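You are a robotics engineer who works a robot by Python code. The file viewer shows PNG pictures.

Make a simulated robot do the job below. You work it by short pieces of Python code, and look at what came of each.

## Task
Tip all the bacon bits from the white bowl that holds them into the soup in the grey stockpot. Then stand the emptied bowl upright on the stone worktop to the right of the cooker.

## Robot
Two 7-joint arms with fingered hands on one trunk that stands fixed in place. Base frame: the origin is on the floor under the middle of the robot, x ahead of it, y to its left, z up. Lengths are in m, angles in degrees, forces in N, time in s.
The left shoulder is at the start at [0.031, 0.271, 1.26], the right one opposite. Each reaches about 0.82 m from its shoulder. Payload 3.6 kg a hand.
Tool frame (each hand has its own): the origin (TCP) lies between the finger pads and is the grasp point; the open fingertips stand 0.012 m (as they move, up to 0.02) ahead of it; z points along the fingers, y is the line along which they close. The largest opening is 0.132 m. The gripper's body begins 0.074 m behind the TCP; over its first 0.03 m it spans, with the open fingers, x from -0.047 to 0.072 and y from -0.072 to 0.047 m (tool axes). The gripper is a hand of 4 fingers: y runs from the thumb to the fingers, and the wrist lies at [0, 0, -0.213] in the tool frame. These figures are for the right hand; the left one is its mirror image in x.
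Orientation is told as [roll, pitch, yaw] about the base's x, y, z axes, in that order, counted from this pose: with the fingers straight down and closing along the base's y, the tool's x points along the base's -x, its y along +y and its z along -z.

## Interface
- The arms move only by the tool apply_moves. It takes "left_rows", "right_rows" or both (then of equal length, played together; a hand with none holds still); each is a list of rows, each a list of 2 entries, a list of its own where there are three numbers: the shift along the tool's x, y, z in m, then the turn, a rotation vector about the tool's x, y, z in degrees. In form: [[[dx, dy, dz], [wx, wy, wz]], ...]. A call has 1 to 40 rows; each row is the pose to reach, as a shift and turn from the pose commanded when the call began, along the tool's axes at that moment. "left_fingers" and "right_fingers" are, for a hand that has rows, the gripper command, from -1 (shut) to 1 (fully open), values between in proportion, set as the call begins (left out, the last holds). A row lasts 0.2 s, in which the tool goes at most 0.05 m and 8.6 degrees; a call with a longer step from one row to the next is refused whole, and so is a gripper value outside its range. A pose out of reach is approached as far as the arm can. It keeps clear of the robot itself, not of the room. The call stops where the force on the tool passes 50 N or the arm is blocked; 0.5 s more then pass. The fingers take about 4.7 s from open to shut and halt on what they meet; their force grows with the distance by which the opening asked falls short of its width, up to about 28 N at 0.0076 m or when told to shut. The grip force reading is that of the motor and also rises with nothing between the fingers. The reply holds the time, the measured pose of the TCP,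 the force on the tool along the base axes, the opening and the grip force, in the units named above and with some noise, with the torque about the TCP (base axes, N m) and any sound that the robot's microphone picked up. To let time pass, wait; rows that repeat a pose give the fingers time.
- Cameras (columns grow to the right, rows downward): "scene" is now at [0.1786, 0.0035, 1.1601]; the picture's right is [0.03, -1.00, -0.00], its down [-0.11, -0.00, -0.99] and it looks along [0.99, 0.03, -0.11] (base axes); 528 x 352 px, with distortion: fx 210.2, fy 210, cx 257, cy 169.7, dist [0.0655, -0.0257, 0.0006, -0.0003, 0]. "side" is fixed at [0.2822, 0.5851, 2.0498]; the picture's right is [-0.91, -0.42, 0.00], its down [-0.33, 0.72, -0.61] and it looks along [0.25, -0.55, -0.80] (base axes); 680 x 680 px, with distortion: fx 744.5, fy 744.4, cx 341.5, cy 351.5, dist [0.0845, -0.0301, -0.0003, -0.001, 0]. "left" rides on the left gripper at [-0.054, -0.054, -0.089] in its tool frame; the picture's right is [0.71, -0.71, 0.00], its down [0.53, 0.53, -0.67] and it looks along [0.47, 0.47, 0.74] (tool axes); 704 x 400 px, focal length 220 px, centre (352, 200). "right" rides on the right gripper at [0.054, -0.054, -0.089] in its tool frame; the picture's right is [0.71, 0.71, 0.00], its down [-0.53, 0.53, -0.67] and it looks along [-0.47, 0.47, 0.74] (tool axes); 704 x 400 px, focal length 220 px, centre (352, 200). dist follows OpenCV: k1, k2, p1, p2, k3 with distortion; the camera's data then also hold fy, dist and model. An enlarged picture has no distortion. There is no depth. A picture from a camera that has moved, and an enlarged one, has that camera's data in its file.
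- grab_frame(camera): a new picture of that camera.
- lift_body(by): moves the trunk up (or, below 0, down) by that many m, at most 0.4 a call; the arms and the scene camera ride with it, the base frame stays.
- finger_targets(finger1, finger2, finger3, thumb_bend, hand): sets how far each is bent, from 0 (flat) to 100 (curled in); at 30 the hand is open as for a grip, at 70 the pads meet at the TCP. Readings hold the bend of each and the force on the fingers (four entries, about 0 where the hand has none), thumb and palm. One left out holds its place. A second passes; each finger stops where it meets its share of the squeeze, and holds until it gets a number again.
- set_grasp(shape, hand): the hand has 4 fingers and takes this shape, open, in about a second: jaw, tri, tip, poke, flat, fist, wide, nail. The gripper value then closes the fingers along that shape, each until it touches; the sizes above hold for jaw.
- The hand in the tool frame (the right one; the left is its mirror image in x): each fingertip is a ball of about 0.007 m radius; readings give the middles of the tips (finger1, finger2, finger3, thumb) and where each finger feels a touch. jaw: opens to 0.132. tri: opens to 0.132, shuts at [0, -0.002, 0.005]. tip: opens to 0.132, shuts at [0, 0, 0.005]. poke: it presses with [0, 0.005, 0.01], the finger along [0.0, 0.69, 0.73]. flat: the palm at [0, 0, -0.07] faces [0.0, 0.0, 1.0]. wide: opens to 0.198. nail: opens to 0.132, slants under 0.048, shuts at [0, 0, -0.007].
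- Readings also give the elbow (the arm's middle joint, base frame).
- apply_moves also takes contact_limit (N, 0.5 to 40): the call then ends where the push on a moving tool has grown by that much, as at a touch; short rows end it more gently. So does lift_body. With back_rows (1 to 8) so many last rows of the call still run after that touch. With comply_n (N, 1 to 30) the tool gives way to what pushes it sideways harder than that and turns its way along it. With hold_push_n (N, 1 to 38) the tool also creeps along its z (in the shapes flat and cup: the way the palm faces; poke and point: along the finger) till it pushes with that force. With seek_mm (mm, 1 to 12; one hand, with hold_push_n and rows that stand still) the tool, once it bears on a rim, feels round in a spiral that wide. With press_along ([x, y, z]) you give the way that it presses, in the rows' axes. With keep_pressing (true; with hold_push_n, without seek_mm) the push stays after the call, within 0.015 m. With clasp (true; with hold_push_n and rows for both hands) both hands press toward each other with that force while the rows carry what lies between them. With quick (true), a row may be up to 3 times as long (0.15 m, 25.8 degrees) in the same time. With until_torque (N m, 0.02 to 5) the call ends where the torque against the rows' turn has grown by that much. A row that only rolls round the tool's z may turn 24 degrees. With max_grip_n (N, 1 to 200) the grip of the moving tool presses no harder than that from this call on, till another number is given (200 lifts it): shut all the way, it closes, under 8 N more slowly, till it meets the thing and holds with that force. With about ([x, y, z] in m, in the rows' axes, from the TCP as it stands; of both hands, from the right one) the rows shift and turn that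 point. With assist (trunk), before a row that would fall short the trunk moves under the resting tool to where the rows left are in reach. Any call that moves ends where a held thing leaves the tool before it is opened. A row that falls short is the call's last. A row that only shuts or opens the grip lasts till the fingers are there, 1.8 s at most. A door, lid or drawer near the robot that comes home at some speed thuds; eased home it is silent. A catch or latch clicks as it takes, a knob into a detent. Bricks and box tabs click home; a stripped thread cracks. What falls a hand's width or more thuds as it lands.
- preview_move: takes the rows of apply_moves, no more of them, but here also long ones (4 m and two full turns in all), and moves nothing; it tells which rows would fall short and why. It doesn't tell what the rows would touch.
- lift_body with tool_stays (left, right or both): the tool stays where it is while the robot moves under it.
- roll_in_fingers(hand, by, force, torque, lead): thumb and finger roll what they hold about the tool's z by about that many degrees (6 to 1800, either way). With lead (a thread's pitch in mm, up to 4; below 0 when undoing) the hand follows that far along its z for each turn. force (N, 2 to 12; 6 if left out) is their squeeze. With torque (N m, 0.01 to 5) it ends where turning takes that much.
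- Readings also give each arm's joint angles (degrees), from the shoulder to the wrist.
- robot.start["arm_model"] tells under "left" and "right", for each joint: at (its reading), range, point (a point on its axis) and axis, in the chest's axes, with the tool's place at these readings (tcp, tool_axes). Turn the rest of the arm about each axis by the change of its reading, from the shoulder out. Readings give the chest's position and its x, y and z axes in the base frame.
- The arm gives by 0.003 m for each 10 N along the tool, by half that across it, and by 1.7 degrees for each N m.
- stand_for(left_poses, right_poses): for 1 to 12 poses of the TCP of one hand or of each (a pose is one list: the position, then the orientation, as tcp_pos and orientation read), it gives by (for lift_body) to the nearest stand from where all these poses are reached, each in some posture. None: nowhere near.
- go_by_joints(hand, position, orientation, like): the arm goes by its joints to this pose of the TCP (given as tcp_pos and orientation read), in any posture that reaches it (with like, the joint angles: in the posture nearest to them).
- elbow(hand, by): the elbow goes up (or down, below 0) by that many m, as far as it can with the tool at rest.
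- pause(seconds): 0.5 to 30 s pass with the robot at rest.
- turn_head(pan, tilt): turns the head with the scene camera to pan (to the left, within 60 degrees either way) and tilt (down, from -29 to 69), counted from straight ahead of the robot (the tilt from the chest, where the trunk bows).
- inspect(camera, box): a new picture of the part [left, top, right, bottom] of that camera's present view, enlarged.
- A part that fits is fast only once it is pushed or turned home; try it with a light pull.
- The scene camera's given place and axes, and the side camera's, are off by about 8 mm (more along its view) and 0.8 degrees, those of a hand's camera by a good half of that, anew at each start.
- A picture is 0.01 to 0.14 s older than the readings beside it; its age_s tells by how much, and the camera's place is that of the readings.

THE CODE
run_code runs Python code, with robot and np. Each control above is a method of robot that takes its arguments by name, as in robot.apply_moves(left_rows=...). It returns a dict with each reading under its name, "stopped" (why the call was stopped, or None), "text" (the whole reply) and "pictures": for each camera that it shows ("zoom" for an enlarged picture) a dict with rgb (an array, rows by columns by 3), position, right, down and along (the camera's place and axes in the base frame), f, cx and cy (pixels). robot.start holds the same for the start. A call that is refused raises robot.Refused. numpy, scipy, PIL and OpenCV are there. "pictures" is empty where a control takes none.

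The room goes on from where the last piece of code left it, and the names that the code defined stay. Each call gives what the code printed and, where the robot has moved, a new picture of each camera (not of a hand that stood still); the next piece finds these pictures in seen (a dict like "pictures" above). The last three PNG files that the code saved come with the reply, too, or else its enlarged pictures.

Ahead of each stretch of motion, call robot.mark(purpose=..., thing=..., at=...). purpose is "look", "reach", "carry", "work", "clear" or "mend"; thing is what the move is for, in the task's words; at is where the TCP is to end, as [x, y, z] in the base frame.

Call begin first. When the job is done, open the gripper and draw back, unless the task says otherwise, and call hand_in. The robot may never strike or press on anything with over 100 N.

Request:
begin()

```text
The code runs in /workdir/runs/start0.
time_s: 0.0
left_tcp_pos: [0.3487, 0.0644, 1.4705]
left_orientation: [-0.1, 0.0, 0.0]
left_ft_force: [0.6, 0.0, -0.9]
left_ft_torque: [0.01, -0.01, -0.02]
left_grip_width: 0.132
left_finger_force: 0.1
left_shape: jaw
left_bend: [30.0, 30.0, 30.0, 30.0]
left_finger forces: [0.0, 0.1, 0.0, 0.0, 0.1, 0.0]
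left_fingertips: [[-0.0726, 0.0002, 0.0049], [0.0002, 0.0738, 0.0052], [0.0727, -0.0005, 0.0046], [-0.0004, -0.0734, 0.0053]]
left_joint angles: [155.5, 32.2, -112.6, 49.6, -22.9, 115.3, -42.2]
left_elbow: [0.1719, 0.2412, 1.5361]
right_tcp_pos: [0.4273, -0.3924, 1.4282]
right_orientation: [0.0, 0.0, -0.1]
right_ft_force: [-0.1, -0.2, 0.2]
right_ft_torque: [-0.01, 0.02, -0.02]
right_grip_width: 0.1319
right_finger_force: 0.1
right_shape: jaw
right_bend: [30.0, 30.0, 30.0, 30.0]
right_finger forces: [0.0, 0.0, 0.0, 0.1, 0.1, 0.0]
right_fingertips: [[0.0718, 0.0001, 0.006], [0.0003, 0.0719, 0.0047], [-0.0723, -0.0004, 0.0049], [-0.0008, -0.0729, 0.0046]]
right_joint angles: [148.7, 62.3, -130.5, 53.3, -43.5, 115.2, 99.0]
right_elbow: [0.1741, -0.4099, 1.502]
trunk travel left (down, up): [-0.499, 0.177]
chest position: [0.0038, -0.0004, 1.2208]
chest axes: [[0.9999, -0.0003, -0.011], [0.0003, 1.0, 0.0], [0.011, 0.0, 0.9999]]
head pan, tilt: [2.0, 6.1]
at 0 s; pictures: scene, right, left, side
```

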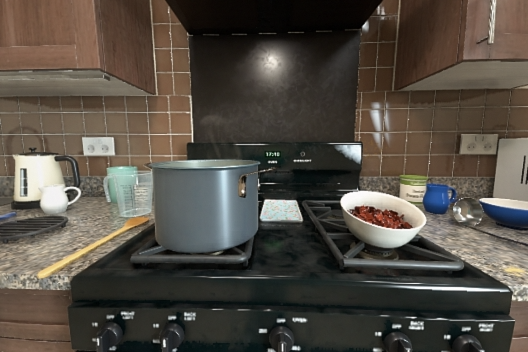

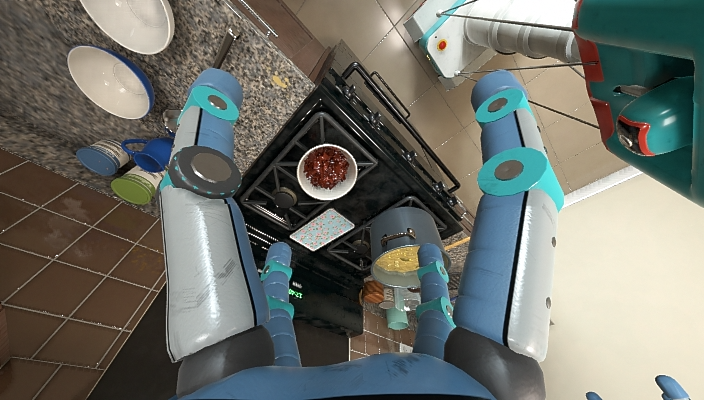

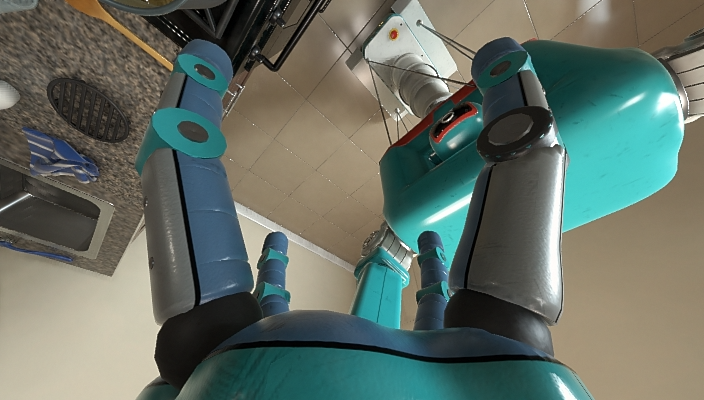

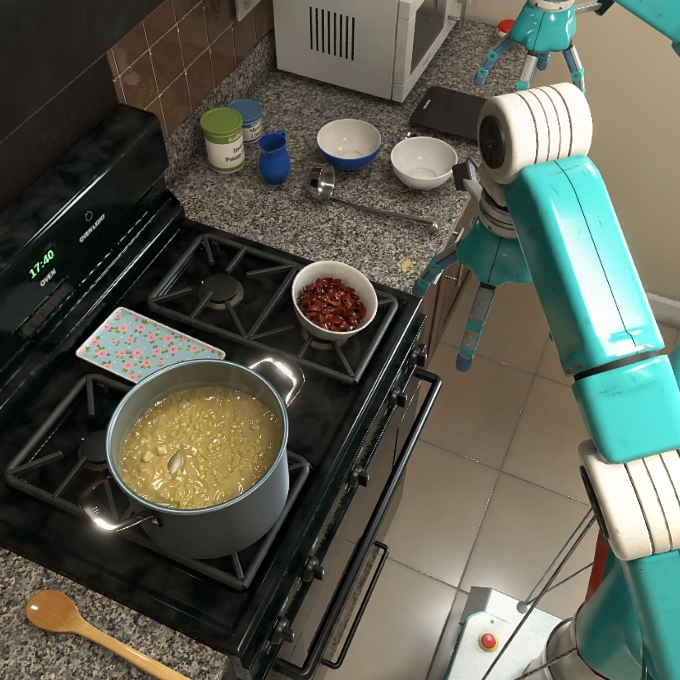

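```python
import numpy as np, cv2
from PIL import Image
print(robot.start.keys())
for k,v in robot.start['pictures'].items():
    print(k,{a:(b if a!='rgb' else b.shape) for a,b in v.items()})
print(robot.start['arm_model'])
z1=robot.inspect(camera='scene',box=[325,175,445,265])
z2=robot.inspect(camera='side',box=[270,240,400,370])
z3=robot.inspect(camera='right',box=[280,125,380,215])
for z in (z1,z2,z3):
    print({a:(b if a!='rgb' else b.shape) for a,b in z['pictures']['zoom'].items()})
```

```text
dict_keys(['stopped', 'text', 'time_s', 'left_tcp_pos', 'left_orientation', 'left_ft_force', 'left_ft_torque', 'left_grip_width', 'left_finger_force', 'left_shape', 'left_bend', 'left_finger forces', 'left_fingertips', 'left_joint angles', 'left_elbow', 'right_tcp_pos', 'right_orientation', 'right_ft_force', 'right_ft_torque', 'right_grip_width', 'right_finger_force', 'right_shape', 'right_bend', 'right_finger forces', 'right_fingertips', 'right_joint angles', 'right_elbow', 'trunk travel left (down, up)', 'chest position', 'chest axes', 'head pan, tilt', 'pictures', 'arm_model'])
scene {'position': array([0.1786, 0.0035, 1.1601]), 'right': array([ 3.420e-02, -9.994e-01, -1.000e-04]), 'down': array([-0.1067, -0.0036, -0.9943]), 'along': array([ 0.9937,  0.034 , -0.1067]), 'f': 210.2, 'cx': 257.0, 'cy': 169.7, 'fy': 210.0, 'dist': array([ 0.0655, -0.0257,  0.0006, -0.0003,  0.    ]), 'model': 'radial', 'age_s': 0.034, 'rgb': (352, 528, 3)}
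right {'position': array([ 0.3722, -0.4457,  1.5176]), 'right': array([-7.053e-01,  7.089e-01,  3.000e-04]), 'down': array([0.5268, 0.5238, 0.6695]), 'along': array([ 0.4744,  0.4724, -0.7428]), 'f': 219.8, 'cx': 352.0, 'cy': 200.0, 'age_s': 0.019, 'rgb': (400, 704, 3)}
left {'position': array([0.4016, 0.0126, 1.5616]), 'right': array([-0.706 , -0.7082,  0.0021]), 'down': array([-0.5268,  0.5272,  0.6666]), 'along': array([-0.4733,  0.4696, -0.7453]), 'f': 219.8, 'cx': 352.0, 'cy': 200.0, 'age_s': 0.026, 'rgb': (400, 704, 3)}
side {'position': array([0.2822, 0.5851, 2.0498]), 'right': array([-0.9087, -0.4175,  0.    ]), 'down': array([-0.3323,  0.7231, -0.6056]), 'along': array([ 0.2528, -0.5503, -0.7958]), 'f': 744.5, 'cx': 341.5, 'cy': 351.5, 'fy': 744.4, 'dist': array([ 0.0845, -0.0301, -0.0003, -0.001 ,  0.    ]), 'model': 'radial', 'age_s': 0.027, 'rgb': (680, 680, 3)}
{'left': {'at': [155.46, 32.23, -112.64, 49.6, -22.89, 115.27, -42.16], 'range': [[-66.0, 170.0], [-23.0, 147.0], [-147.0, 147.0], [2.0, 144.0], [-164.0, 164.0], [-115.0, 115.0], [-172.0, 172.0]], 'point': [[0.0191, 0.2146, 0.0015], [0.0274, 0.2713, 0.0382], [0.0649, 0.2702, 0.1239], [0.1655, 0.2423, 0.318], [0.2213, 0.1968, 0.3824], [0.3392, 0.0658, 0.4677], [0.3399, 0.0657, 0.4127]], 'axis': [[0.0002, -0.9554, -0.2955], [-0.91, -0.1227, 0.3961], [-0.4004, 0.0117, -0.9163], [0.7984, 0.4952, -0.3426], [-0.602, 0.6692, -0.4357], [0.7408, 0.6717, 0.0082], [-0.0127, 0.0018, 0.9999]], 'slides': [False, False, False, False, False, False, False], 'tcp': [0.3419, 0.0654, 0.2549], 'tool_axes': [[-0.9999, -0.0007, -0.0127], [-0.0006, 1.0, -0.0018], [0.0127, -0.0018, -0.9999]]}, 'right': {'at': [148.7, 62.35, -130.54, 53.25, -43.51, 115.24, 99.0], 'range': [[-66.0, 170.0], [-23.0, 147.0], [-147.0, 147.0], [2.0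, 144.0], [-164.0, 164.0], [-115.0, 115.0], [-172.0, 172.0]], 'point': [[0.0191, -0.2145, 0.0015], [0.0295, -0.2715, 0.0371], [0.0638, -0.3183, 0.1106], [0.168, -0.4113, 0.281], [0.2438, -0.4196, 0.3404], [0.4178, -0.3921, 0.426], [0.4185, -0.3921, 0.371]], 'axis': [[-0.0002, -0.9553, 0.2956], [0.8548, -0.1535, -0.4957], [0.3658, -0.4993, 0.7854], [-0.4103, 0.671, 0.6176], [0.8882, 0.1405, 0.4374], [-0.1553, 0.9879, -0.002], [0.0123, -0.0001, -0.9999]], 'slides': [False, False, False, False, False, False, False], 'tcp': [0.4204, -0.3921, 0.2132], 'tool_axes': [[-0.9999, 0.0012, -0.0123], [0.0012, 1.0, -0.0001], [0.0123, -0.0001, -0.9999]]}}
{'position': array([0.1786, 0.0035, 1.1601]), 'right': array([ 3.420e-02, -9.994e-01, -1.000e-04]), 'down': array([-0.1067, -0.0036, -0.9943]), 'along': array([ 0.9937,  0.034 , -0.1067]), 'f': 839.6, 'cx': -232.8, 'cy': -20.1, 'age_s': 0.034, 'rgb': (354, 528, 3)}
{'position': array([0.2822, 0.5851, 2.0498]), 'right': array([-0.9087, -0.4175,  0.    ]), 'down': array([-0.3323,  0.7231, -0.6056]), 'along': array([ 0.2528, -0.5503, -0.7958]), 'f': 3895.9, 'cx': 373.7, 'cy': 582.6, 'age_s': 0.027, 'rgb': (680, 680, 3)}
{'position': array([ 0.3722, -0.4457,  1.5176]), 'right': array([-7.053e-01,  7.089e-01,  3.000e-04]), 'down': array([0.5268, 0.5238, 0.6695]), 'along': array([ 0.4744,  0.4724, -0.7428]), 'f': 976.7, 'cx': 449.8, 'cy': 333.3, 'age_s': 0.019, 'rgb': (400, 704, 3)}
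at 0 s; pictures: 002_zoom.png, 003_zoom.png, 004_zoom.png
```

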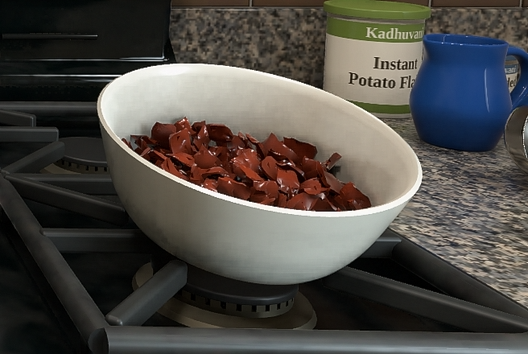

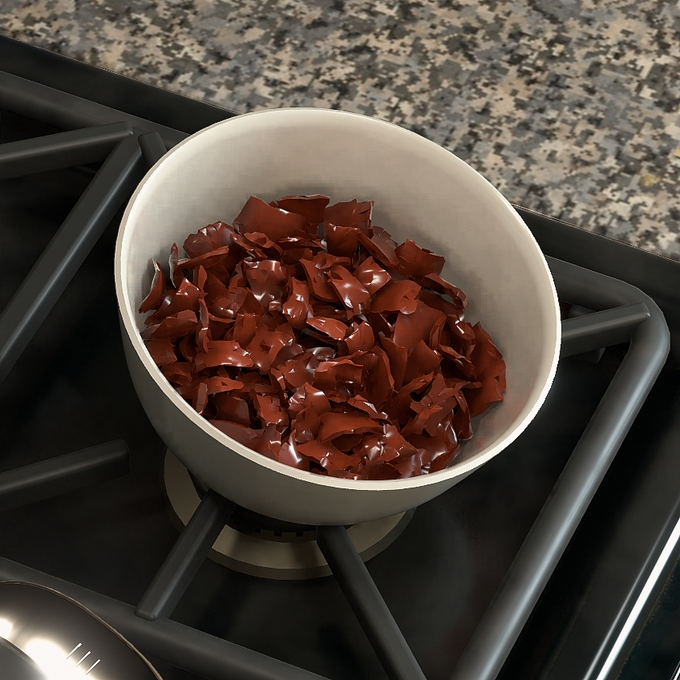

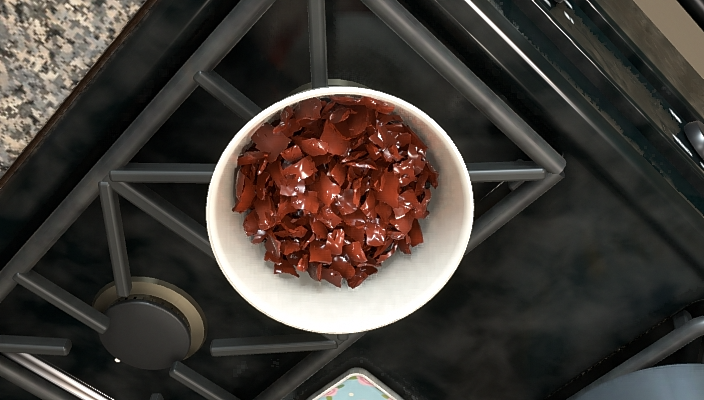

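```python
from scipy.optimize import least_squares
from scipy.spatial.transform import Rotation as Rot
Z1,Z2,Z3=[z['pictures']['zoom'] for z in (z1,z2,z3)]
def ray(c,uv):
    uv=np.atleast_2d(np.array(uv,float))
    if 'dist' in c:
        K=np.array([[c['f'],0,c['cx']],[0,c['fy'],c['cy']],[0,0,1]])
        n=cv2.undistortPoints(uv.reshape(-1,1,2),K,np.array(c['dist'])).reshape(-1,2)
    else:
        n=(uv-[c['cx'],c['cy']])/c['f']
    d=n[:,:1]*c['right']+n[:,1:]*c['down']+c['along']
    return d/np.linalg.norm(d,axis=1,keepdims=True)
def proj(c,P):
    P=np.atleast_2d(P)-c['position']
    q=np.stack([P@c['right'],P@c['down'],P@c['along']],1)
    if 'dist' in c:
        K=np.array([[c['f'],0,c['cx']],[0,c['fy'],c['cy']],[0,0,1]])
        return cv2.projectPoints(q.reshape(-1,1,3),np.zeros(3),np.zeros(3),K,np.array(c['dist']))[0].reshape(-1,2)
    return q[:,:2]/q[:,2:]*c['f']+[c['cx'],c['cy']]
def onz(c,uv,z):
    d=ray(c,uv); t=(z-c['position'][2])/d[:,2]
    return c['position']+d*t[:,None]
def tri(obs):
    A=np.zeros((3,3));b=np.zeros(3)
    for c,uv in obs:
        d=ray(c,uv)[0];M=np.eye(3)-np.outer(d,d);A+=M;b+=M@c['position']
    p=np.linalg.solve(A,b)
    return p,[float(np.linalg.norm(np.cross(p-c['position'],ray(c,uv)[0]))) for c,uv in obs]
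r1=[(97,104),(104,86),(130,71),(170,64),(230,65),(290,79),(350,102),(395,134),(418,160),(422,178),(412,197),(380,211),(330,216),(270,211),(210,195),(160,172),(120,143),(102,120)]
r2=[(115,262),(125,212),(160,160),(220,121),(300,107),(380,119),(450,152),(510,204),(548,265),(561,325),(552,385),(515,437),(460,472),(380,490),(300,482),(230,450),(170,398),(130,330)]
r3=[(206,215),(218,162),(255,116),(300,92),(345,86),(400,97),(445,133),(468,175),(474,215),(462,265),(425,308),(380,328),(335,333),(280,320),(235,285),(213,248)]
def circ(p,n=180):
    c=p[:3];R=Rot.from_rotvec([p[3],p[4],0]).as_matrix();t=np.linspace(0,2*np.pi,n)
    return c+p[5]*(np.outer(np.cos(t),R[:,0])+np.outer(np.sin(t),R[:,1]))
def circ_res(p,obs):
    out=[]
    P=circ(p,1440)
    for c,pts in obs:
        D=ray(c,pts);Q=P-c['position']
        for d in D:
            out.append(np.min(np.linalg.norm(np.cross(Q,d),axis=1)))
    return np.array(out)
obs=[(Z1,r1),(Z2,r2),(Z3,r3)]
for sub in ([0,1,2],[0,1],[1,2],[0,2]):
    s=least_squares(circ_res,[0.6,-0.23,1.02,0,0,0.08],args=([obs[i] for i in sub],))
    n=Rot.from_rotvec([s.x[3],s.x[4],0]).apply([0,0,1])
    print(sub,s.x.round(4),n.round(3),np.sqrt(np.mean(s.fun**2)))
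p1=robot.inspect(camera='scene',box=[125,140,305,270])['pictures']['zoom']
p2=robot.inspect(camera='side',box=[70,330,320,580])['pictures']['zoom']
p3=robot.inspect(camera='right',box=[350,195,470,300])['pictures']['zoom']
```

```text
[0, 1, 2] [ 0.6687 -0.246   1.0212  0.0035 -0.2307  0.0829] [-0.229 -0.003  0.973] 0.006297783991403129
[0, 1] [ 0.6728 -0.251   1.018  -0.0164 -0.2485  0.0824] [-0.246  0.016  0.969] 0.0072057719348098135
[1, 2] [ 0.6732 -0.2417  1.0152  0.0461 -0.2651  0.0828] [-0.262 -0.046  0.964] 0.0015936419625855358
[0, 2] [ 0.6594 -0.2506  1.0273  0.0159 -0.2736  0.0811] [-0.27  -0.016  0.963] 0.0036811652043374317
at 0 s; pictures: 005_zoom.png, 006_zoom.png, 007_zoom.png
```

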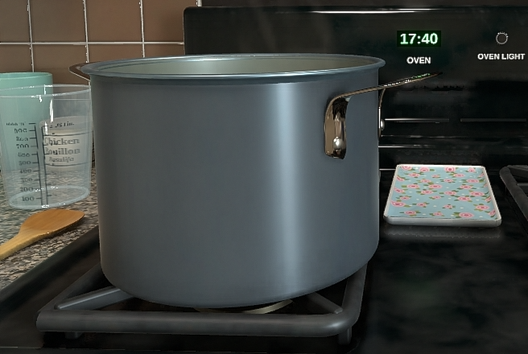

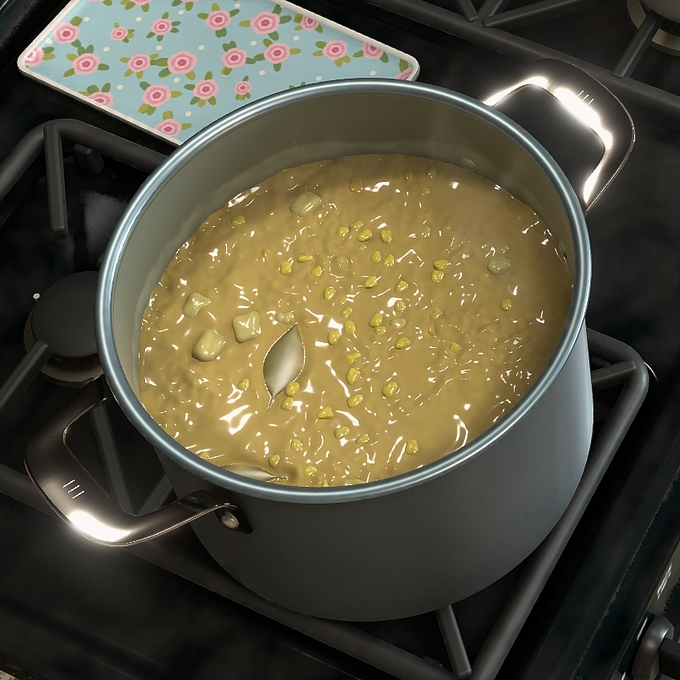

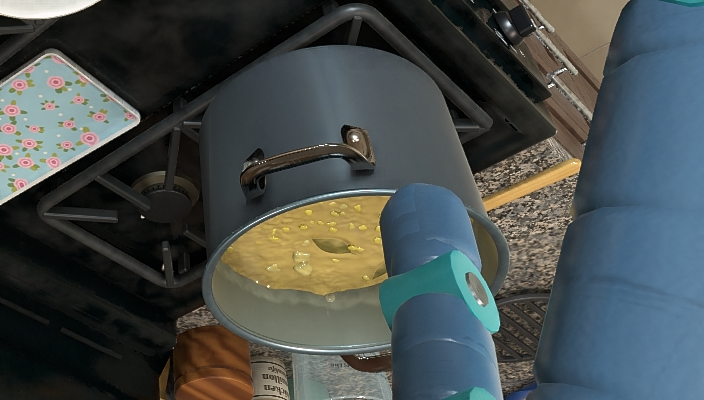

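```python
a1=robot.inspect(camera='side',box=[170,80,490,400])['pictures']['zoom']
a2=robot.inspect(camera='right',box=[40,0,392,200])['pictures']['zoom']
a3=robot.inspect(camera='scene',box=[290,160,528,319])['pictures']['zoom']
```

```text
at 0 s; pictures: 008_zoom.png, 009_zoom.png, 010_zoom.png
```

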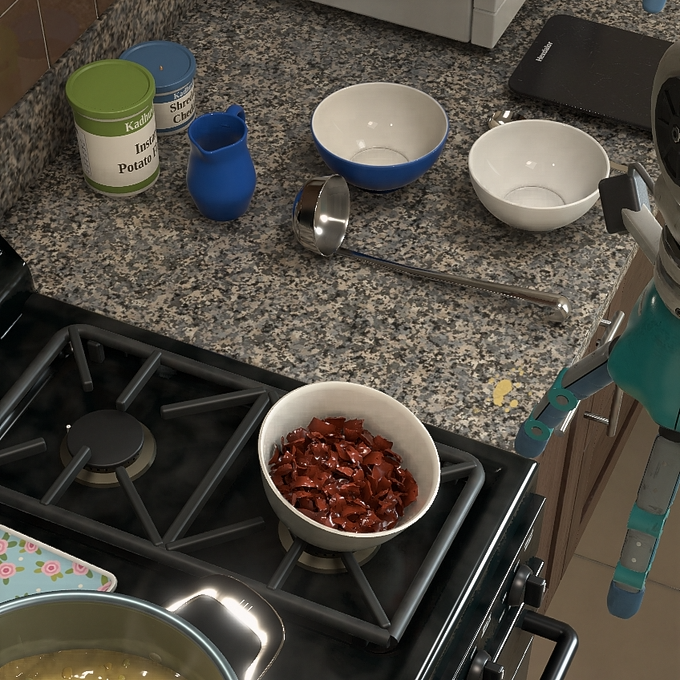

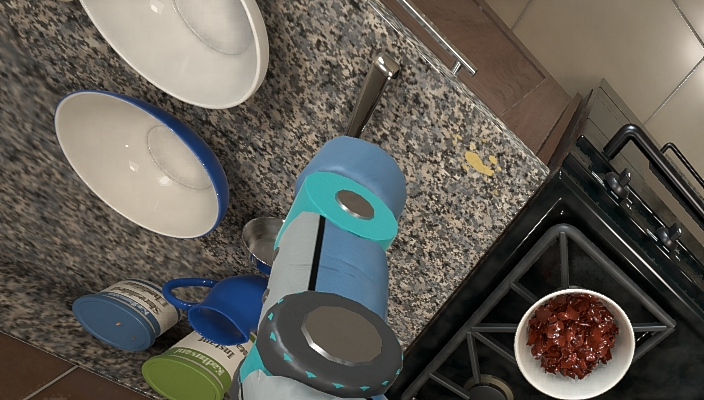

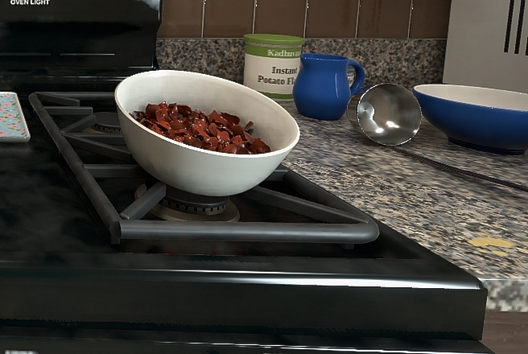

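```python
b1=robot.inspect(camera='side',box=[390,230,540,380])['pictures']['zoom']
b2=robot.inspect(camera='side',box=[460,0,600,140])['pictures']['zoom']
b3=robot.inspect(camera='right',box=[225,95,475,270])['pictures']['zoom']
S=robot.start
def ori2R(o):
    return Rot.from_euler('xyz',o,degrees=True).as_matrix()@np.diag([-1,1,-1])
def R2ori(R):
    return Rot.from_matrix(R@np.diag([-1,1,-1])).as_euler('xyz',degrees=True)
for h,b in (('left',b1),('right',b2)):
    R=ori2R(S[h+'_orientation']);T=np.array(S[h+'_tcp_pos'])+np.array(S[h+'_fingertips'])@R.T
    print(h,T.round(3),proj(b,T).round(0))
```

```text
left [[ 0.421  0.065  1.466]
 [ 0.349  0.138  1.465]
 [ 0.276  0.064  1.466]
 [ 0.349 -0.009  1.465]] [[172. 255.]
 [368. 592.]
 [788. 455.]
 [564. 141.]]
right [[ 0.356 -0.392  1.422]
 [ 0.427 -0.32   1.424]
 [ 0.5   -0.393  1.423]
 [ 0.428 -0.465  1.424]] [[610. 484.]
 [300. 554.]
 [134. 359.]
 [433. 291.]]
at 0 s; pictures: 011_zoom.png, 012_zoom.png, 013_zoom.png
```

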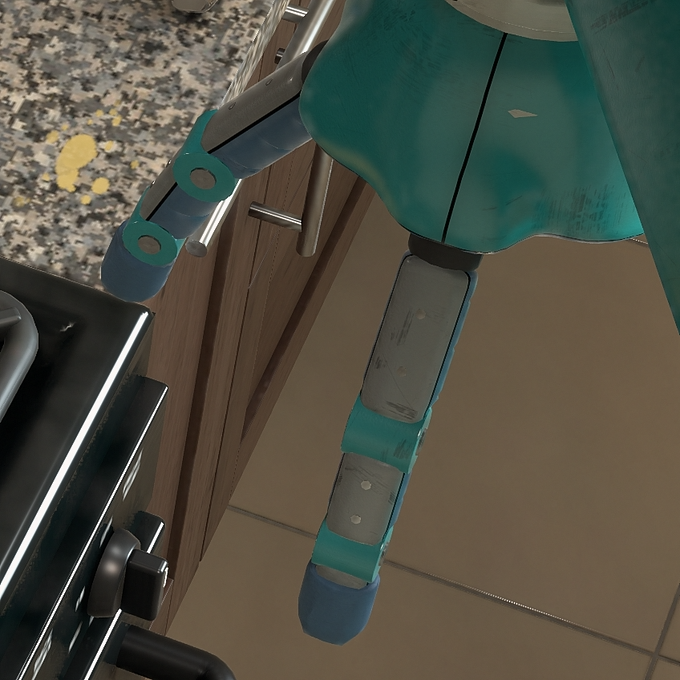

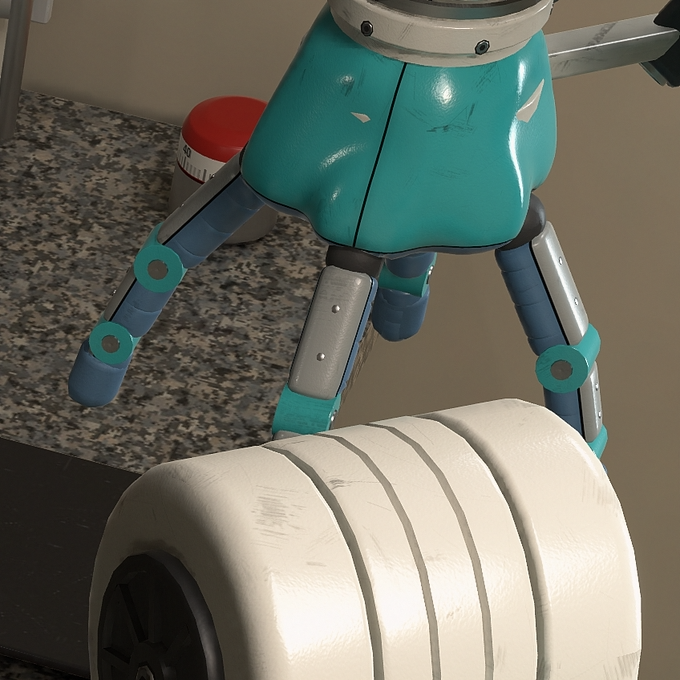

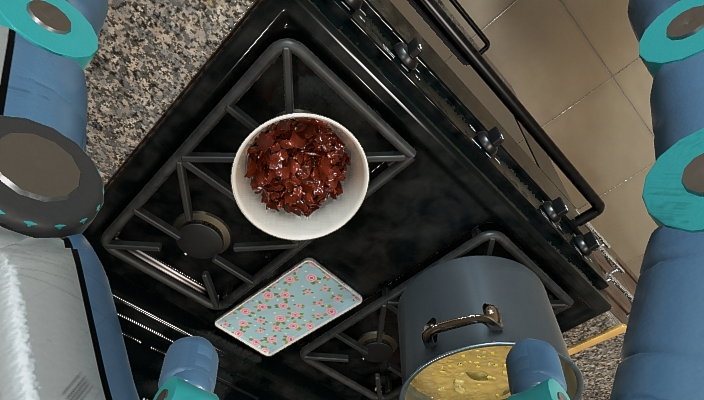

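```python
def adj(c,x):
    c=dict(c);R=Rot.from_rotvec(x[3:6]).as_matrix()
    c['position']=c['position']+x[:3]
    for k in('right','down','along'):c[k]=R@c[k]
    return c
def tips(S,h):
    R=ori2R(S[h+'_orientation']);return np.array(S[h+'_tcp_pos'])+np.array(S[h+'_fingertips'])@R.T
TL,TR=tips(S,'left'),tips(S,'right')
# cam idx 0 scene,1 side,2 right
known=[(1,b1,(134,272),TL[0]),(1,b1,(335,612),TL[1]),(1,b2,(94,383),TR[2]),(1,b2,(398,318),TR[3])]
pts={'stain':[(1,b1,(76,153)),(2,a2,(473,159)),(0,a3,(490,242))],
'ladle_end':[(1,a1,(562,308)),(2,a2,(387,65))],
'grate_c':[(1,a1,(392,637)),(2,Z3,(560,170)),(0,Z1,(98,338))],
'tray_fr':[(1,p2,(416,66)),(2,p3,(50,51)),(0,p1,(500,219))],
'tray_fl':[(2,p3,(139,119)),(0,p1,(386,218))],
'tray_bl':[(1,p2,(20,63)),(2,b3,(267,355)),(0,p1,(398,166))],
'tray_br':[(2,b3,(216,323)),(0,p1,(484,167))],
'ign':[(1,a1,(68,427)),(2,Z3,(117,360))],
'leaf':[(1,p2,(284,362)),(2,p3,(332,245))],
'greenlid':[(1,a1,(110,87)),(2,a2,(183,380)),(0,a3,(274,36))],
}
pot2=[(96,310),(107,250),(140,190),(195,135),(270,95),(360,78),(440,87),(510,122),(565,180),(589,250),(584,330),(550,395),(495,447),(420,484),(330,503),(240,490),(165,452),(112,385)]
pot1=[(79,68),(120,59),(230,54),(340,56),(385,62),(340,70),(230,77),(130,77)]
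pot3=[(202,285),(215,253),(260,215),(320,195),(375,189),(500,232),(510,262),(502,290),(380,350),(320,355),(260,344),(218,318)]
wb2=[(468,163),(480,137),(510,122),(545,119),(585,131),(607,155),(607,180),(580,203),(540,209),(495,198),(474,180)]
wb3=[(80,0),(110,47),(160,88),(210,108),(245,101),(266,72),(268,35),(255,0)]
bb2=[(311,122),(325,97),(355,84),(385,82),(425,93),(447,115),(445,142),(420,161),(380,168),(340,158),(317,140)]
bb3=[(55,120),(65,96),(95,90),(140,100),(190,128),(220,165),(229,200),(215,230),(180,238),(130,222),(85,185),(62,150)]
circs={'bowl':([(0,Z1,r1),(1,Z2,r2),(2,Z3,r3)],[0.67,-0.243,1.016,0,-0.26,0.083],False),
'pot':([(0,p1,pot1),(1,p2,pot2),(2,p3,pot3)],[0.66,0.13,1.12,0,0,0.125],True),
'wb':([(1,a1,wb2),(2,a2,wb3)],[0.62,-0.75,0.98,0,0,0.08],True),
'bb':([(1,a1,bb2),(2,a2,bb3)],[0.8,-0.72,0.98,0,0,0.08],True)}
def cres(p,c,uv):
    P=proj(c,circ(p,361));uv=np.array(uv,float)
    A=P[:-1];B=P[1:];d=B-A;out=[]
    for q in uv:
        t=np.clip(((q-A)*d).sum(1)/(d*d).sum(1),0,1);e=q-(A+d*t[:,None]);n=np.linalg.norm(e,axis=1);i=n.argmin()
        out.append(n[i]*np.sign(d[i,0]*e[i,1]-d[i,1]*e[i,0]))
    return np.array(out)/c['f']
pn=list(pts);cn=list(circs)
x0=np.concatenate([np.zeros(18)]+[tri([(c,uv) for _,c,uv in pts[k]])[0] for k in pn]+[circs[k][1] for k in cn])
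sig=[0.002,0.0008,0.002]
def F(x):
    cam=x[:18].reshape(3,6);r=[]
    for i,s in enumerate([1,1,0.55]):
        r+=list(cam[i,:3]/(0.006*s))+list(cam[i,3:]/np.radians(0.55*s))
    for i,c,uv,P in known: r+=list((proj(adj(c,cam[i]),P)[0]-uv)/c['f']/0.002)
    for j,k in enumerate(pn):
        for i,c,uv in pts[k]: r+=list((proj(adj(c,cam[i]),x[18+3*j:21+3*j])[0]-uv)/c['f']/(sig[i]*1.7))
    o=18+3*len(pn)
    for j,k in enumerate(cn):
        p=x[o+6*j:o+6*j+6]
        for i,c,uv in circs[k][0]: r+=list(cres(p,adj(c,cam[i]),uv)/sig[i])
        if circs[k][2]: r+=list(p[3:5]/0.005)
    return np.array(r)
sol=least_squares(F,x0,loss='soft_l1',x_scale=0.01)
x=sol.x;CAM=x[:18].reshape(3,6)
print(np.sqrt(np.mean(sol.fun**2)));print(CAM[:,:3].round(4),np.degrees(CAM[:,3:]).round(2))
for j,k in enumerate(pn):print(k,x[18+3*j:21+3*j].round(4))
o=18+3*len(pn);CI={}
for j,k in enumerate(cn):
    CI[k]=x[o+6*j:o+6*j+6];print(k,CI[k].round(4),Rot.from_rotvec([CI[k][3],CI[k][4],0]).apply([0,0,1]).round(3))
```

```text
1.2903691742233663
[[-0.001   0.0023  0.0038]
 [ 0.0046 -0.      0.0018]
 [ 0.0028 -0.0002 -0.0017]] [[ 0.31  0.17  0.61]
 [-0.43  0.69 -0.4 ]
 [-0.44  0.27  0.72]]
stain [ 0.6026 -0.4781  0.9194]
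ladle_end [ 0.581  -0.5892  0.9416]
grate_c [ 0.5717 -0.1384  0.9453]
tray_fr [ 0.821  -0.1034  0.9342]
tray_fl [0.8268 0.0251 0.9339]
tray_bl [1.0665 0.0111 0.9347]
tray_br [ 1.0529 -0.1178  0.9372]
ign [ 0.9543 -0.2462  0.9296]
leaf [0.7245 0.1834 1.0592]
greenlid [ 1.0964 -0.6037  1.0345]
bowl [ 0.6595 -0.2479  1.0251  0.0065 -0.2678  0.0809] [-0.265 -0.006  0.964]
pot [ 0.6933  0.1515  1.1245  0.0038 -0.0017  0.1298] [-0.002 -0.004  1.   ]
wb [ 0.6619 -0.7295  0.9944 -0.0011 -0.0029  0.0754] [-0.003  0.001  1.   ]
bb [ 0.8377 -0.7167  0.9957 -0.0013 -0.0198  0.0744] [-0.02   0.001  1.   ]
at 0 s; pictures: none, as the robot has not moved
```

```python
cZ1,cZ2,cZ3=adj(Z1,CAM[0]),adj(Z2,CAM[1]),adj(Z3,CAM[2])
B=CI['bowl'];Bc=B[:3];BR=Rot.from_rotvec([B[3],B[4],0]).as_matrix();Bn=BR[:,2]
# silhouette points -> envelope of radius by depth
sil1=[(100,130),(106,165),(120,200),(140,230),(165,252),(200,270),(240,282),(275,285),(310,280),(345,266),(375,242),(400,213)]
sil2=[(122,335),(135,390),(160,437),(200,480),(250,510),(310,525),(360,523),(410,507),(450,487)]
for c,sil in((cZ1,sil1),(cZ2,sil2)):
    D=ray(c,sil)@BR;O=(c['position']-Bc)@BR
    print([(round(h,3),round(float(np.min(np.linalg.norm((O+D*((-h-O[2])/D[:,2])[:,None])[:,:2],axis=1))),4)) for h in np.arange(0,0.085,0.005).tolist()])
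# finger3 of the right hand, joints in its plane
cb2=adj(b2,CAM[1]);R0=ori2R(S['right_orientation']);P0=np.array(S['right_tcp_pos'])
for name,uv,yo in(('tip',(94,383),0),('dip',(111,343),0.008),('pip',(158,269),0.009),('root',(255,183),0)):
    d=ray(cb2,uv)[0]@R0;o=(cb2['position']-P0)@R0;print(name,(o+d*(yo-o[1])/d[1]).round(4))
ca1=adj(a1,CAM[1]);ca2=adj(a2,CAM[2])
print('cooker edge',onz(ca1,[(35,292),(300,382),(535,462)],0.93).round(3))
print('cooker edge R',onz(ca2,[(550,172),(405,348)],0.92).round(3))
print('front edge',onz(ca2,[(550,172),(370,0)],0.92).round(3))
print('ladle',onz(ca1,[(345,252),(450,280),(562,308)],0.935).round(3),onz(ca1,[(320,215)],0.96).round(3))
print('handles',tri([(adj(p2,CAM[1]),(590,95)),(adj(p3,CAM[2]),(300,156))]),onz(adj(p2,CAM[1]),[(55,505)],1.11))
print(robot.stand_for(right_poses=[[0.75,0.0,1.2,0,-30,20]])['text'])
print(robot.stand_for(right_poses=[[0.66,0.0,1.2,0,-30,20]])['text'])
print(robot.stand_for(right_poses=[[0.80,-0.27,1.0,0,-30,0]])['text'])
zz=robot.inspect(camera='side',box=[380,120,470,210])
```

```text
[(0.0, 0.0849), (0.005, 0.0816), (0.01, 0.0791), (0.015, 0.0775), (0.02, 0.0768), (0.025, 0.0766), (0.03, 0.0738), (0.035, 0.0718), (0.04, 0.0707), (0.045, 0.0687), (0.05, 0.0654), (0.055, 0.0625), (0.06, 0.0588), (0.065, 0.0547), (0.07, 0.0488), (0.075, 0.042), (0.08, 0.0353)]
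[(0.0, 0.0835), (0.005, 0.0814), (0.01, 0.0793), (0.015, 0.0774), (0.02, 0.0756), (0.025, 0.0739), (0.03, 0.0724), (0.035, 0.0711), (0.04, 0.0691), (0.045, 0.0671), (0.05, 0.065), (0.055, 0.0623), (0.06, 0.0591), (0.065, 0.0558), (0.07, 0.0524), (0.075, 0.049), (0.08, 0.0455)]
tip [-0.0717  0.      0.0049]
dip [-0.067   0.008  -0.0142]
pip [-0.0571  0.009  -0.0411]
root [-0.0364  0.     -0.068 ]
cooker edge [[ 1.08  -0.393  0.93 ]
 [ 0.779 -0.393  0.93 ]
 [ 0.534 -0.392  0.93 ]]
cooker edge R [[ 0.546 -0.404  0.92 ]
 [ 0.922 -0.402  0.92 ]]
front edge [[ 0.546 -0.404  0.92 ]
 [ 0.552 -0.631  0.92 ]]
ladle [[ 0.816 -0.579  0.935]
 [ 0.7   -0.586  0.935]
 [ 0.581 -0.595  0.935]] [[ 0.852 -0.594  0.96 ]]
handles (array([ 0.62983064, -0.01029662,  1.11892437]), [0.0025618908138945197, 0.002561890813894554]) [[0.76241887 0.31960626 1.11      ]]
by: None
by: None
by: None
at 0 s; pictures: scene, side, 017_zoom.png
```

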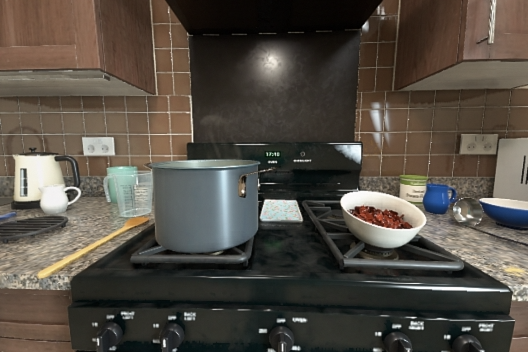

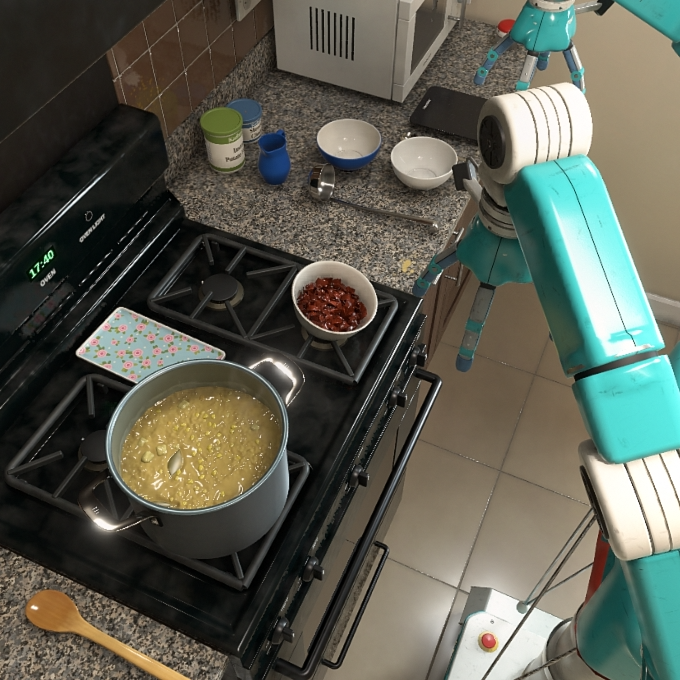

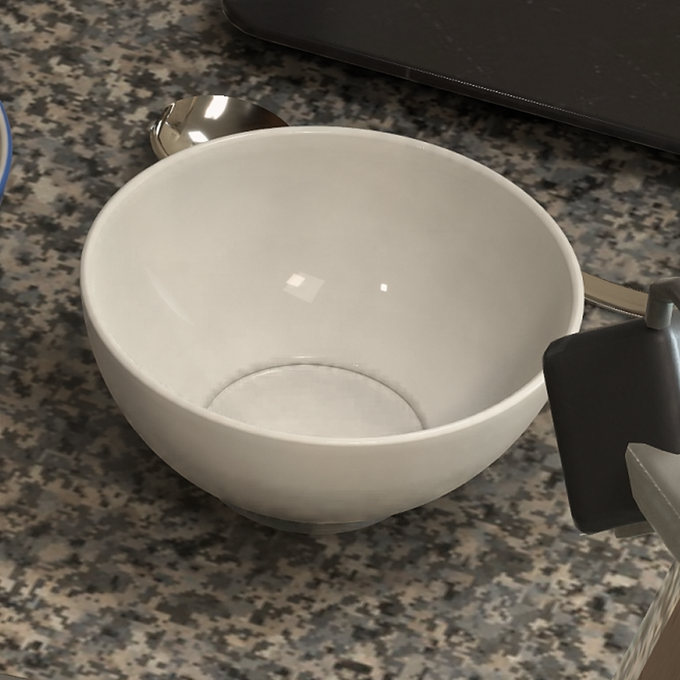

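```python
PH=np.array([0,0.01,0.02,0.03,0.04,0.05,0.06,0.068,0.074,0.077]);PR=np.array([0.081,0.079,0.0763,0.073,0.069,0.064,0.0565,0.048,0.038,0.028])
def rad(h):return np.interp(h,PH,PR)
def ring(c,R,h,r,n=120):
    t=np.linspace(0,2*np.pi,n);return c-R[:,2]*h+r*(np.outer(np.cos(t),R[:,0])+np.outer(np.sin(t),R[:,1]))
def draw(c,curves,name,sc=1.5,pts=()):
    im=cv2.resize(np.ascontiguousarray(c['rgb']),None,fx=sc,fy=sc,interpolation=cv2.INTER_CUBIC)
    cols=[(0,255,0),(0,200,255),(255,255,0),(255,0,255),(0,0,255),(255,128,0)]
    for i,P in enumerate(curves):
        cv2.polylines(im,[np.round(proj(c,P)*sc).astype(np.int32)],False,cols[i%6],1,cv2.LINE_AA)
    for P in pts: cv2.circle(im,tuple(np.round(proj(c,P)[0]*sc).astype(int).tolist()),4,(255,0,0),-1)
    Image.fromarray(im).save(name)
for c,nm in((cZ1,'o1.png'),(cZ2,'o2.png'),(cZ3,'o3.png')):
    draw(c,[ring(Bc,BR,0,0.081)]+[ring(Bc,BR,h,rad(h)-0.003) for h in(0.02,0.03,0.04)]+[ring(Bc,BR,0.074,0.038)],nm,pts=[Bc-0.081*BR[:,0]])
AM=S['arm_model']
def fk(q,h='right',chest=None,full=False):
    m=AM[h];R=np.eye(3);t=np.zeros(3);pts=[];ax=[]
    for i in range(7):
        p=np.array(m['point'][i]);a=np.array(m['axis'][i]);a=a/np.linalg.norm(a)
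        pts.append(R@p+t);ax.append(R@a)
        th=np.radians(q[i]-m['at'][i]);K=np.array([[0,-a[2],a[1]],[a[2],0,-a[0]],[-a[1],a[0],0]])
        Ri=np.eye(3)+np.sin(th)*K+(1-np.cos(th))*K@K
        t=R@(p-Ri@p)+t;R=R@Ri
    cp,CA=chest or (np.array(S['chest position']),np.array(S['chest axes']).T)
    P=cp+CA@(R@np.array(m['tcp'])+t);RR=CA@R@np.array(m['tool_axes']).T
    if full:return P,RR,cp+np.array(pts)@CA.T,np.array(ax)@CA.T
    return P,RR
print(fk(S['right_joint angles'],full=True))
print(fk([0,0,0,0,0,0,0],full=True))
```

```text
(array([ 0.42655712, -0.39198819,  1.42934217]), array([[-9.99935644e-01, -1.05089375e-04,  1.59402369e-03],
       [-1.04860529e-04,  1.00000053e+00, -6.68716216e-04],
       [-1.59383535e-03, -6.80324749e-04, -9.99934668e-01]]), array([[ 0.02285024, -0.21490573,  1.22208975],
       [ 0.0336237 , -0.27190885,  1.25757179],
       [ 0.06874516, -0.31864946,  1.33071709],
       [ 0.17483664, -0.4114949 ,  1.50002116],
       [ 0.25131432, -0.41965201,  1.55855988],
       [ 0.4262356 , -0.39186713,  1.64214937],
       [ 0.42634671, -0.39189838,  1.58714721]]), array([[ 2.76506112e-03, -9.55310692e-01,  2.95575967e-01],
       [ 8.49231150e-01, -1.53759225e-01, -5.05062377e-01],
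       [ 3.74584713e-01, -4.98674676e-01,  7.81631604e-01],
       [-4.04055771e-01,  6.71017587e-01,  6.21637918e-01],
       [ 8.92926361e-01,  1.41957466e-01,  4.27145965e-01],
       [-1.56589014e-01,  9.87662499e-01, -8.97640938e-04],
       [ 1.59406249e-03, -6.68732497e-04, -9.99959012e-01]]))
(array([ 0.01445781, -0.28308717,  0.40935092]), array([[ 4.01159938e-04,  9.99909085e-01, -1.01934353e-02],
       [ 9.99976325e-01, -4.01147514e-04, -1.29522567e-04],
       [-1.30193697e-04, -1.02083881e-02, -9.99884194e-01]]), array([[ 0.02285024, -0.21490573,  1.22208975],
       [ 0.02283449, -0.28290955,  1.22212128],
       [ 0.0218036 , -0.28295594,  1.12848783],
       [ 0.04870755, -0.28307615,  0.90982113],
       [ 0.01856655, -0.28309792,  0.8179861 ],
       [ 0.01663544, -0.28309896,  0.62214726],
       [ 0.01605075, -0.28310787,  0.56714809]]), array([[ 2.76506112e-03, -9.55310692e-01,  2.95575967e-01],
       [-9.99907784e-01,  3.46604577e-04,  1.02666143e-02],
       [-1.02722537e-02, -8.60906636e-05, -9.99907738e-01],
       [-2.25539166e-04, -1.00000001e+00,  1.40109777e-04],
       [-1.02532211e-02, -1.26375350e-04, -9.99907929e-01],
       [-3.41928225e-04, -9.99999976e-01,  1.38892866e-04],
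       [-1.01936835e-02, -1.29525720e-04, -9.99908537e-01]]))
at 0 s; pictures: o1.png, o2.png, o3.png
```

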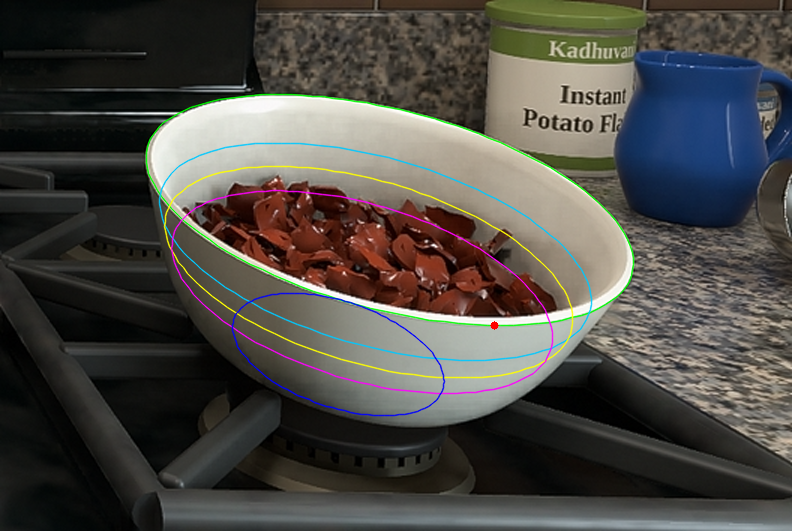

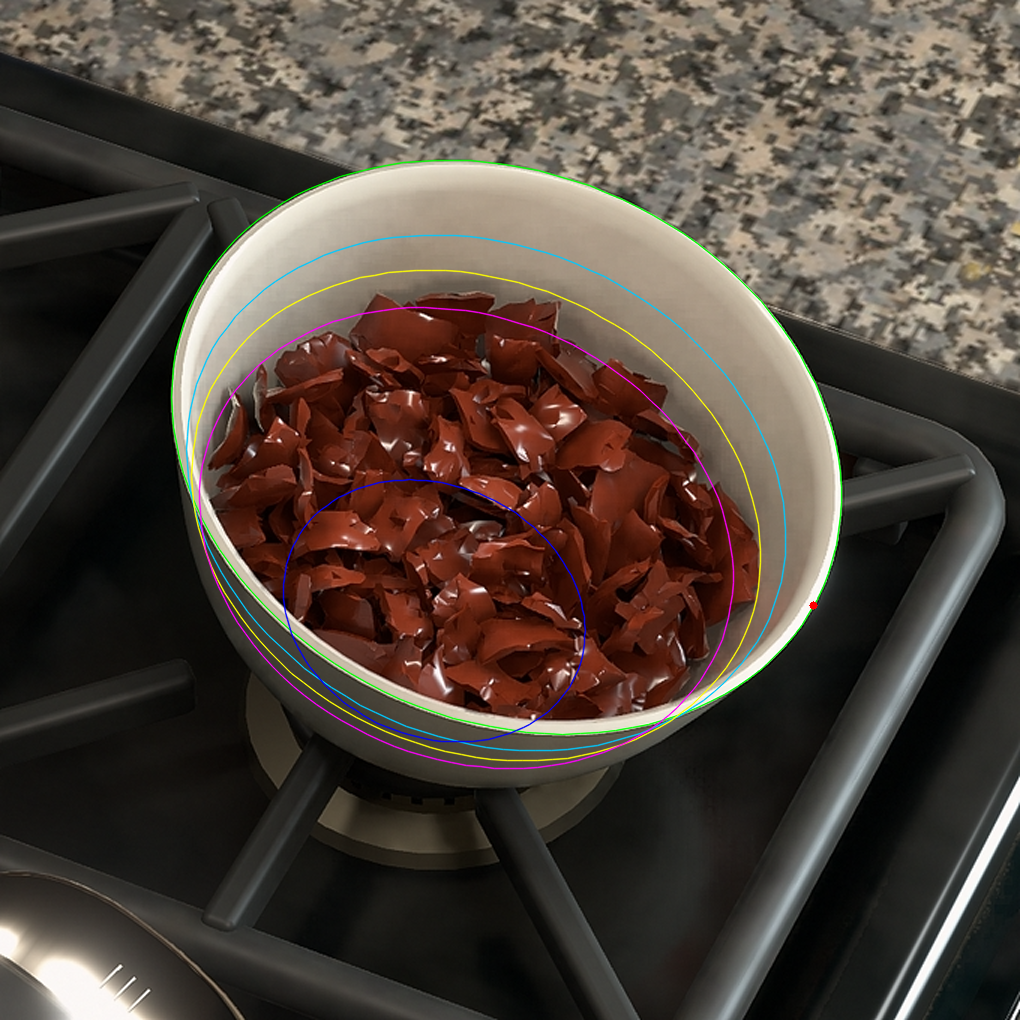

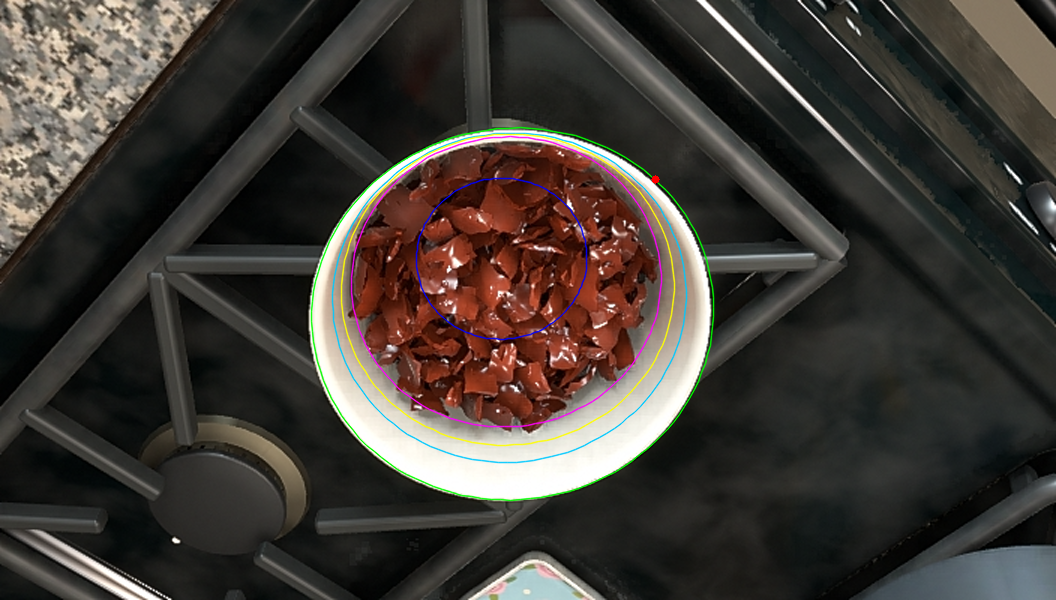

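```python
def unit(v):v=np.array(v,float);return v/np.linalg.norm(v)
def Rz(a):return Rot.from_euler('z',a,degrees=True).as_matrix()
def tool_in_bowl(beta,ywall,depth):
    # bowl frame: x from grip to centre, z axis; wall point at 'depth' lies at tool (0,ywall,0)
    b=np.radians(beta);z=np.array([np.sin(b),0,-np.cos(b)]);y=np.array([-np.cos(b),0,-np.sin(b)]);xx=np.cross(y,z)
    w=np.array([-(rad(depth)-0.0015),0,-depth])
    return w-ywall*y,np.stack([xx,y,z],1)
gp,gR=tool_in_bowl(22,0.015,0.024)
def toolpose(c,R):return c+R@gp,R@gR
POT=CI['pot'][:3]
def pourpose(lip,yaw,th,phi=90):
    p=np.array([np.cos(np.radians(phi)),np.sin(np.radians(phi)),0])
    R=Rz(yaw)@Rot.from_rotvec(np.radians(th)*np.cross([0,0,1],p)).as_matrix()
    return np.array(lip)-R@p*0.081,R
def pl(P,R):return [float(v) for v in list(P)+list(R2ori(R))]
SH=np.array([0.042,-0.277,1.241])
tests={'grasp':(Bc,BR),'place':(np.array([0.70,-0.49,0.997]),Rz(-15)),'carry':(np.array([0.66,-0.05,1.24]),Rz(35))}
for th,yaw,lip in[(25,60,(0.63,0.15,1.2)),(45,66,(0.665,0.145,1.175)),(60,70,(0.68,0.14,1.165)),(80,72,(0.695,0.14,1.16)),(100,72,(0.705,0.145,1.165)),(125,72,(0.71,0.145,1.2))]:
    tests['pour%d'%th]=pourpose(lip,yaw,th)
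for k,(c,R) in tests.items():
    P,RR=toolpose(c,R);w=P-0.213*RR[:,2]
    print(k,c.round(3),P.round(3),R2ori(RR).round(0),'wrist',w.round(3),np.linalg.norm(w-SH).round(3),robot.stand_for(right_poses=[pl(P,RR)])['text'])
g=robot.grab_frame(camera='right');print(g['text'])
```

```text
grasp [ 0.66  -0.248  1.025] [ 0.607 -0.248  0.992] [-37.  -0.  90.] wrist [ 0.478 -0.249  1.161] 0.444 by: 0.0
place [ 0.7   -0.49   0.997] [ 0.642 -0.475  0.979] [-22.   0.  75.] wrist [ 0.565 -0.454  1.176] 0.556 by: -0.1
carry [ 0.66 -0.05  1.24] [ 0.611 -0.084  1.222] [-22.   0. 125.] wrist [ 0.546 -0.13   1.419] 0.554 by: 0.1
pour25 [0.694 0.113 1.234] [0.671 0.058 1.218] [-22.  25. 150.] wrist [0.558 0.03  1.397] 0.621 by: None
pour45 [0.717 0.122 1.232] [0.705 0.062 1.219] [-22.  45. 156.] wrist [0.545 0.046 1.359] 0.609 by: None
pour60 [0.718 0.126 1.235] [0.713 0.065 1.226] [-22.  60. 160.] wrist [0.525 0.048 1.325] 0.588 by: None
pour80 [0.708 0.136 1.24 ] [0.707 0.073 1.237] [-22.  80. 162.] wrist [0.498 0.058 1.271] 0.566 by: 0.0
pour100 [0.692 0.149 1.245] [0.69  0.087 1.248] [158.  80. -18.] wrist [0.481 0.071 1.214] 0.561 by: 0.0
pour125 [0.666 0.159 1.266] [0.662 0.098 1.277] [158.  55. -18.] wrist [0.483 0.072 1.164] 0.568 by: -0.1
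taken
at 0 s; pictures: scene, side
```

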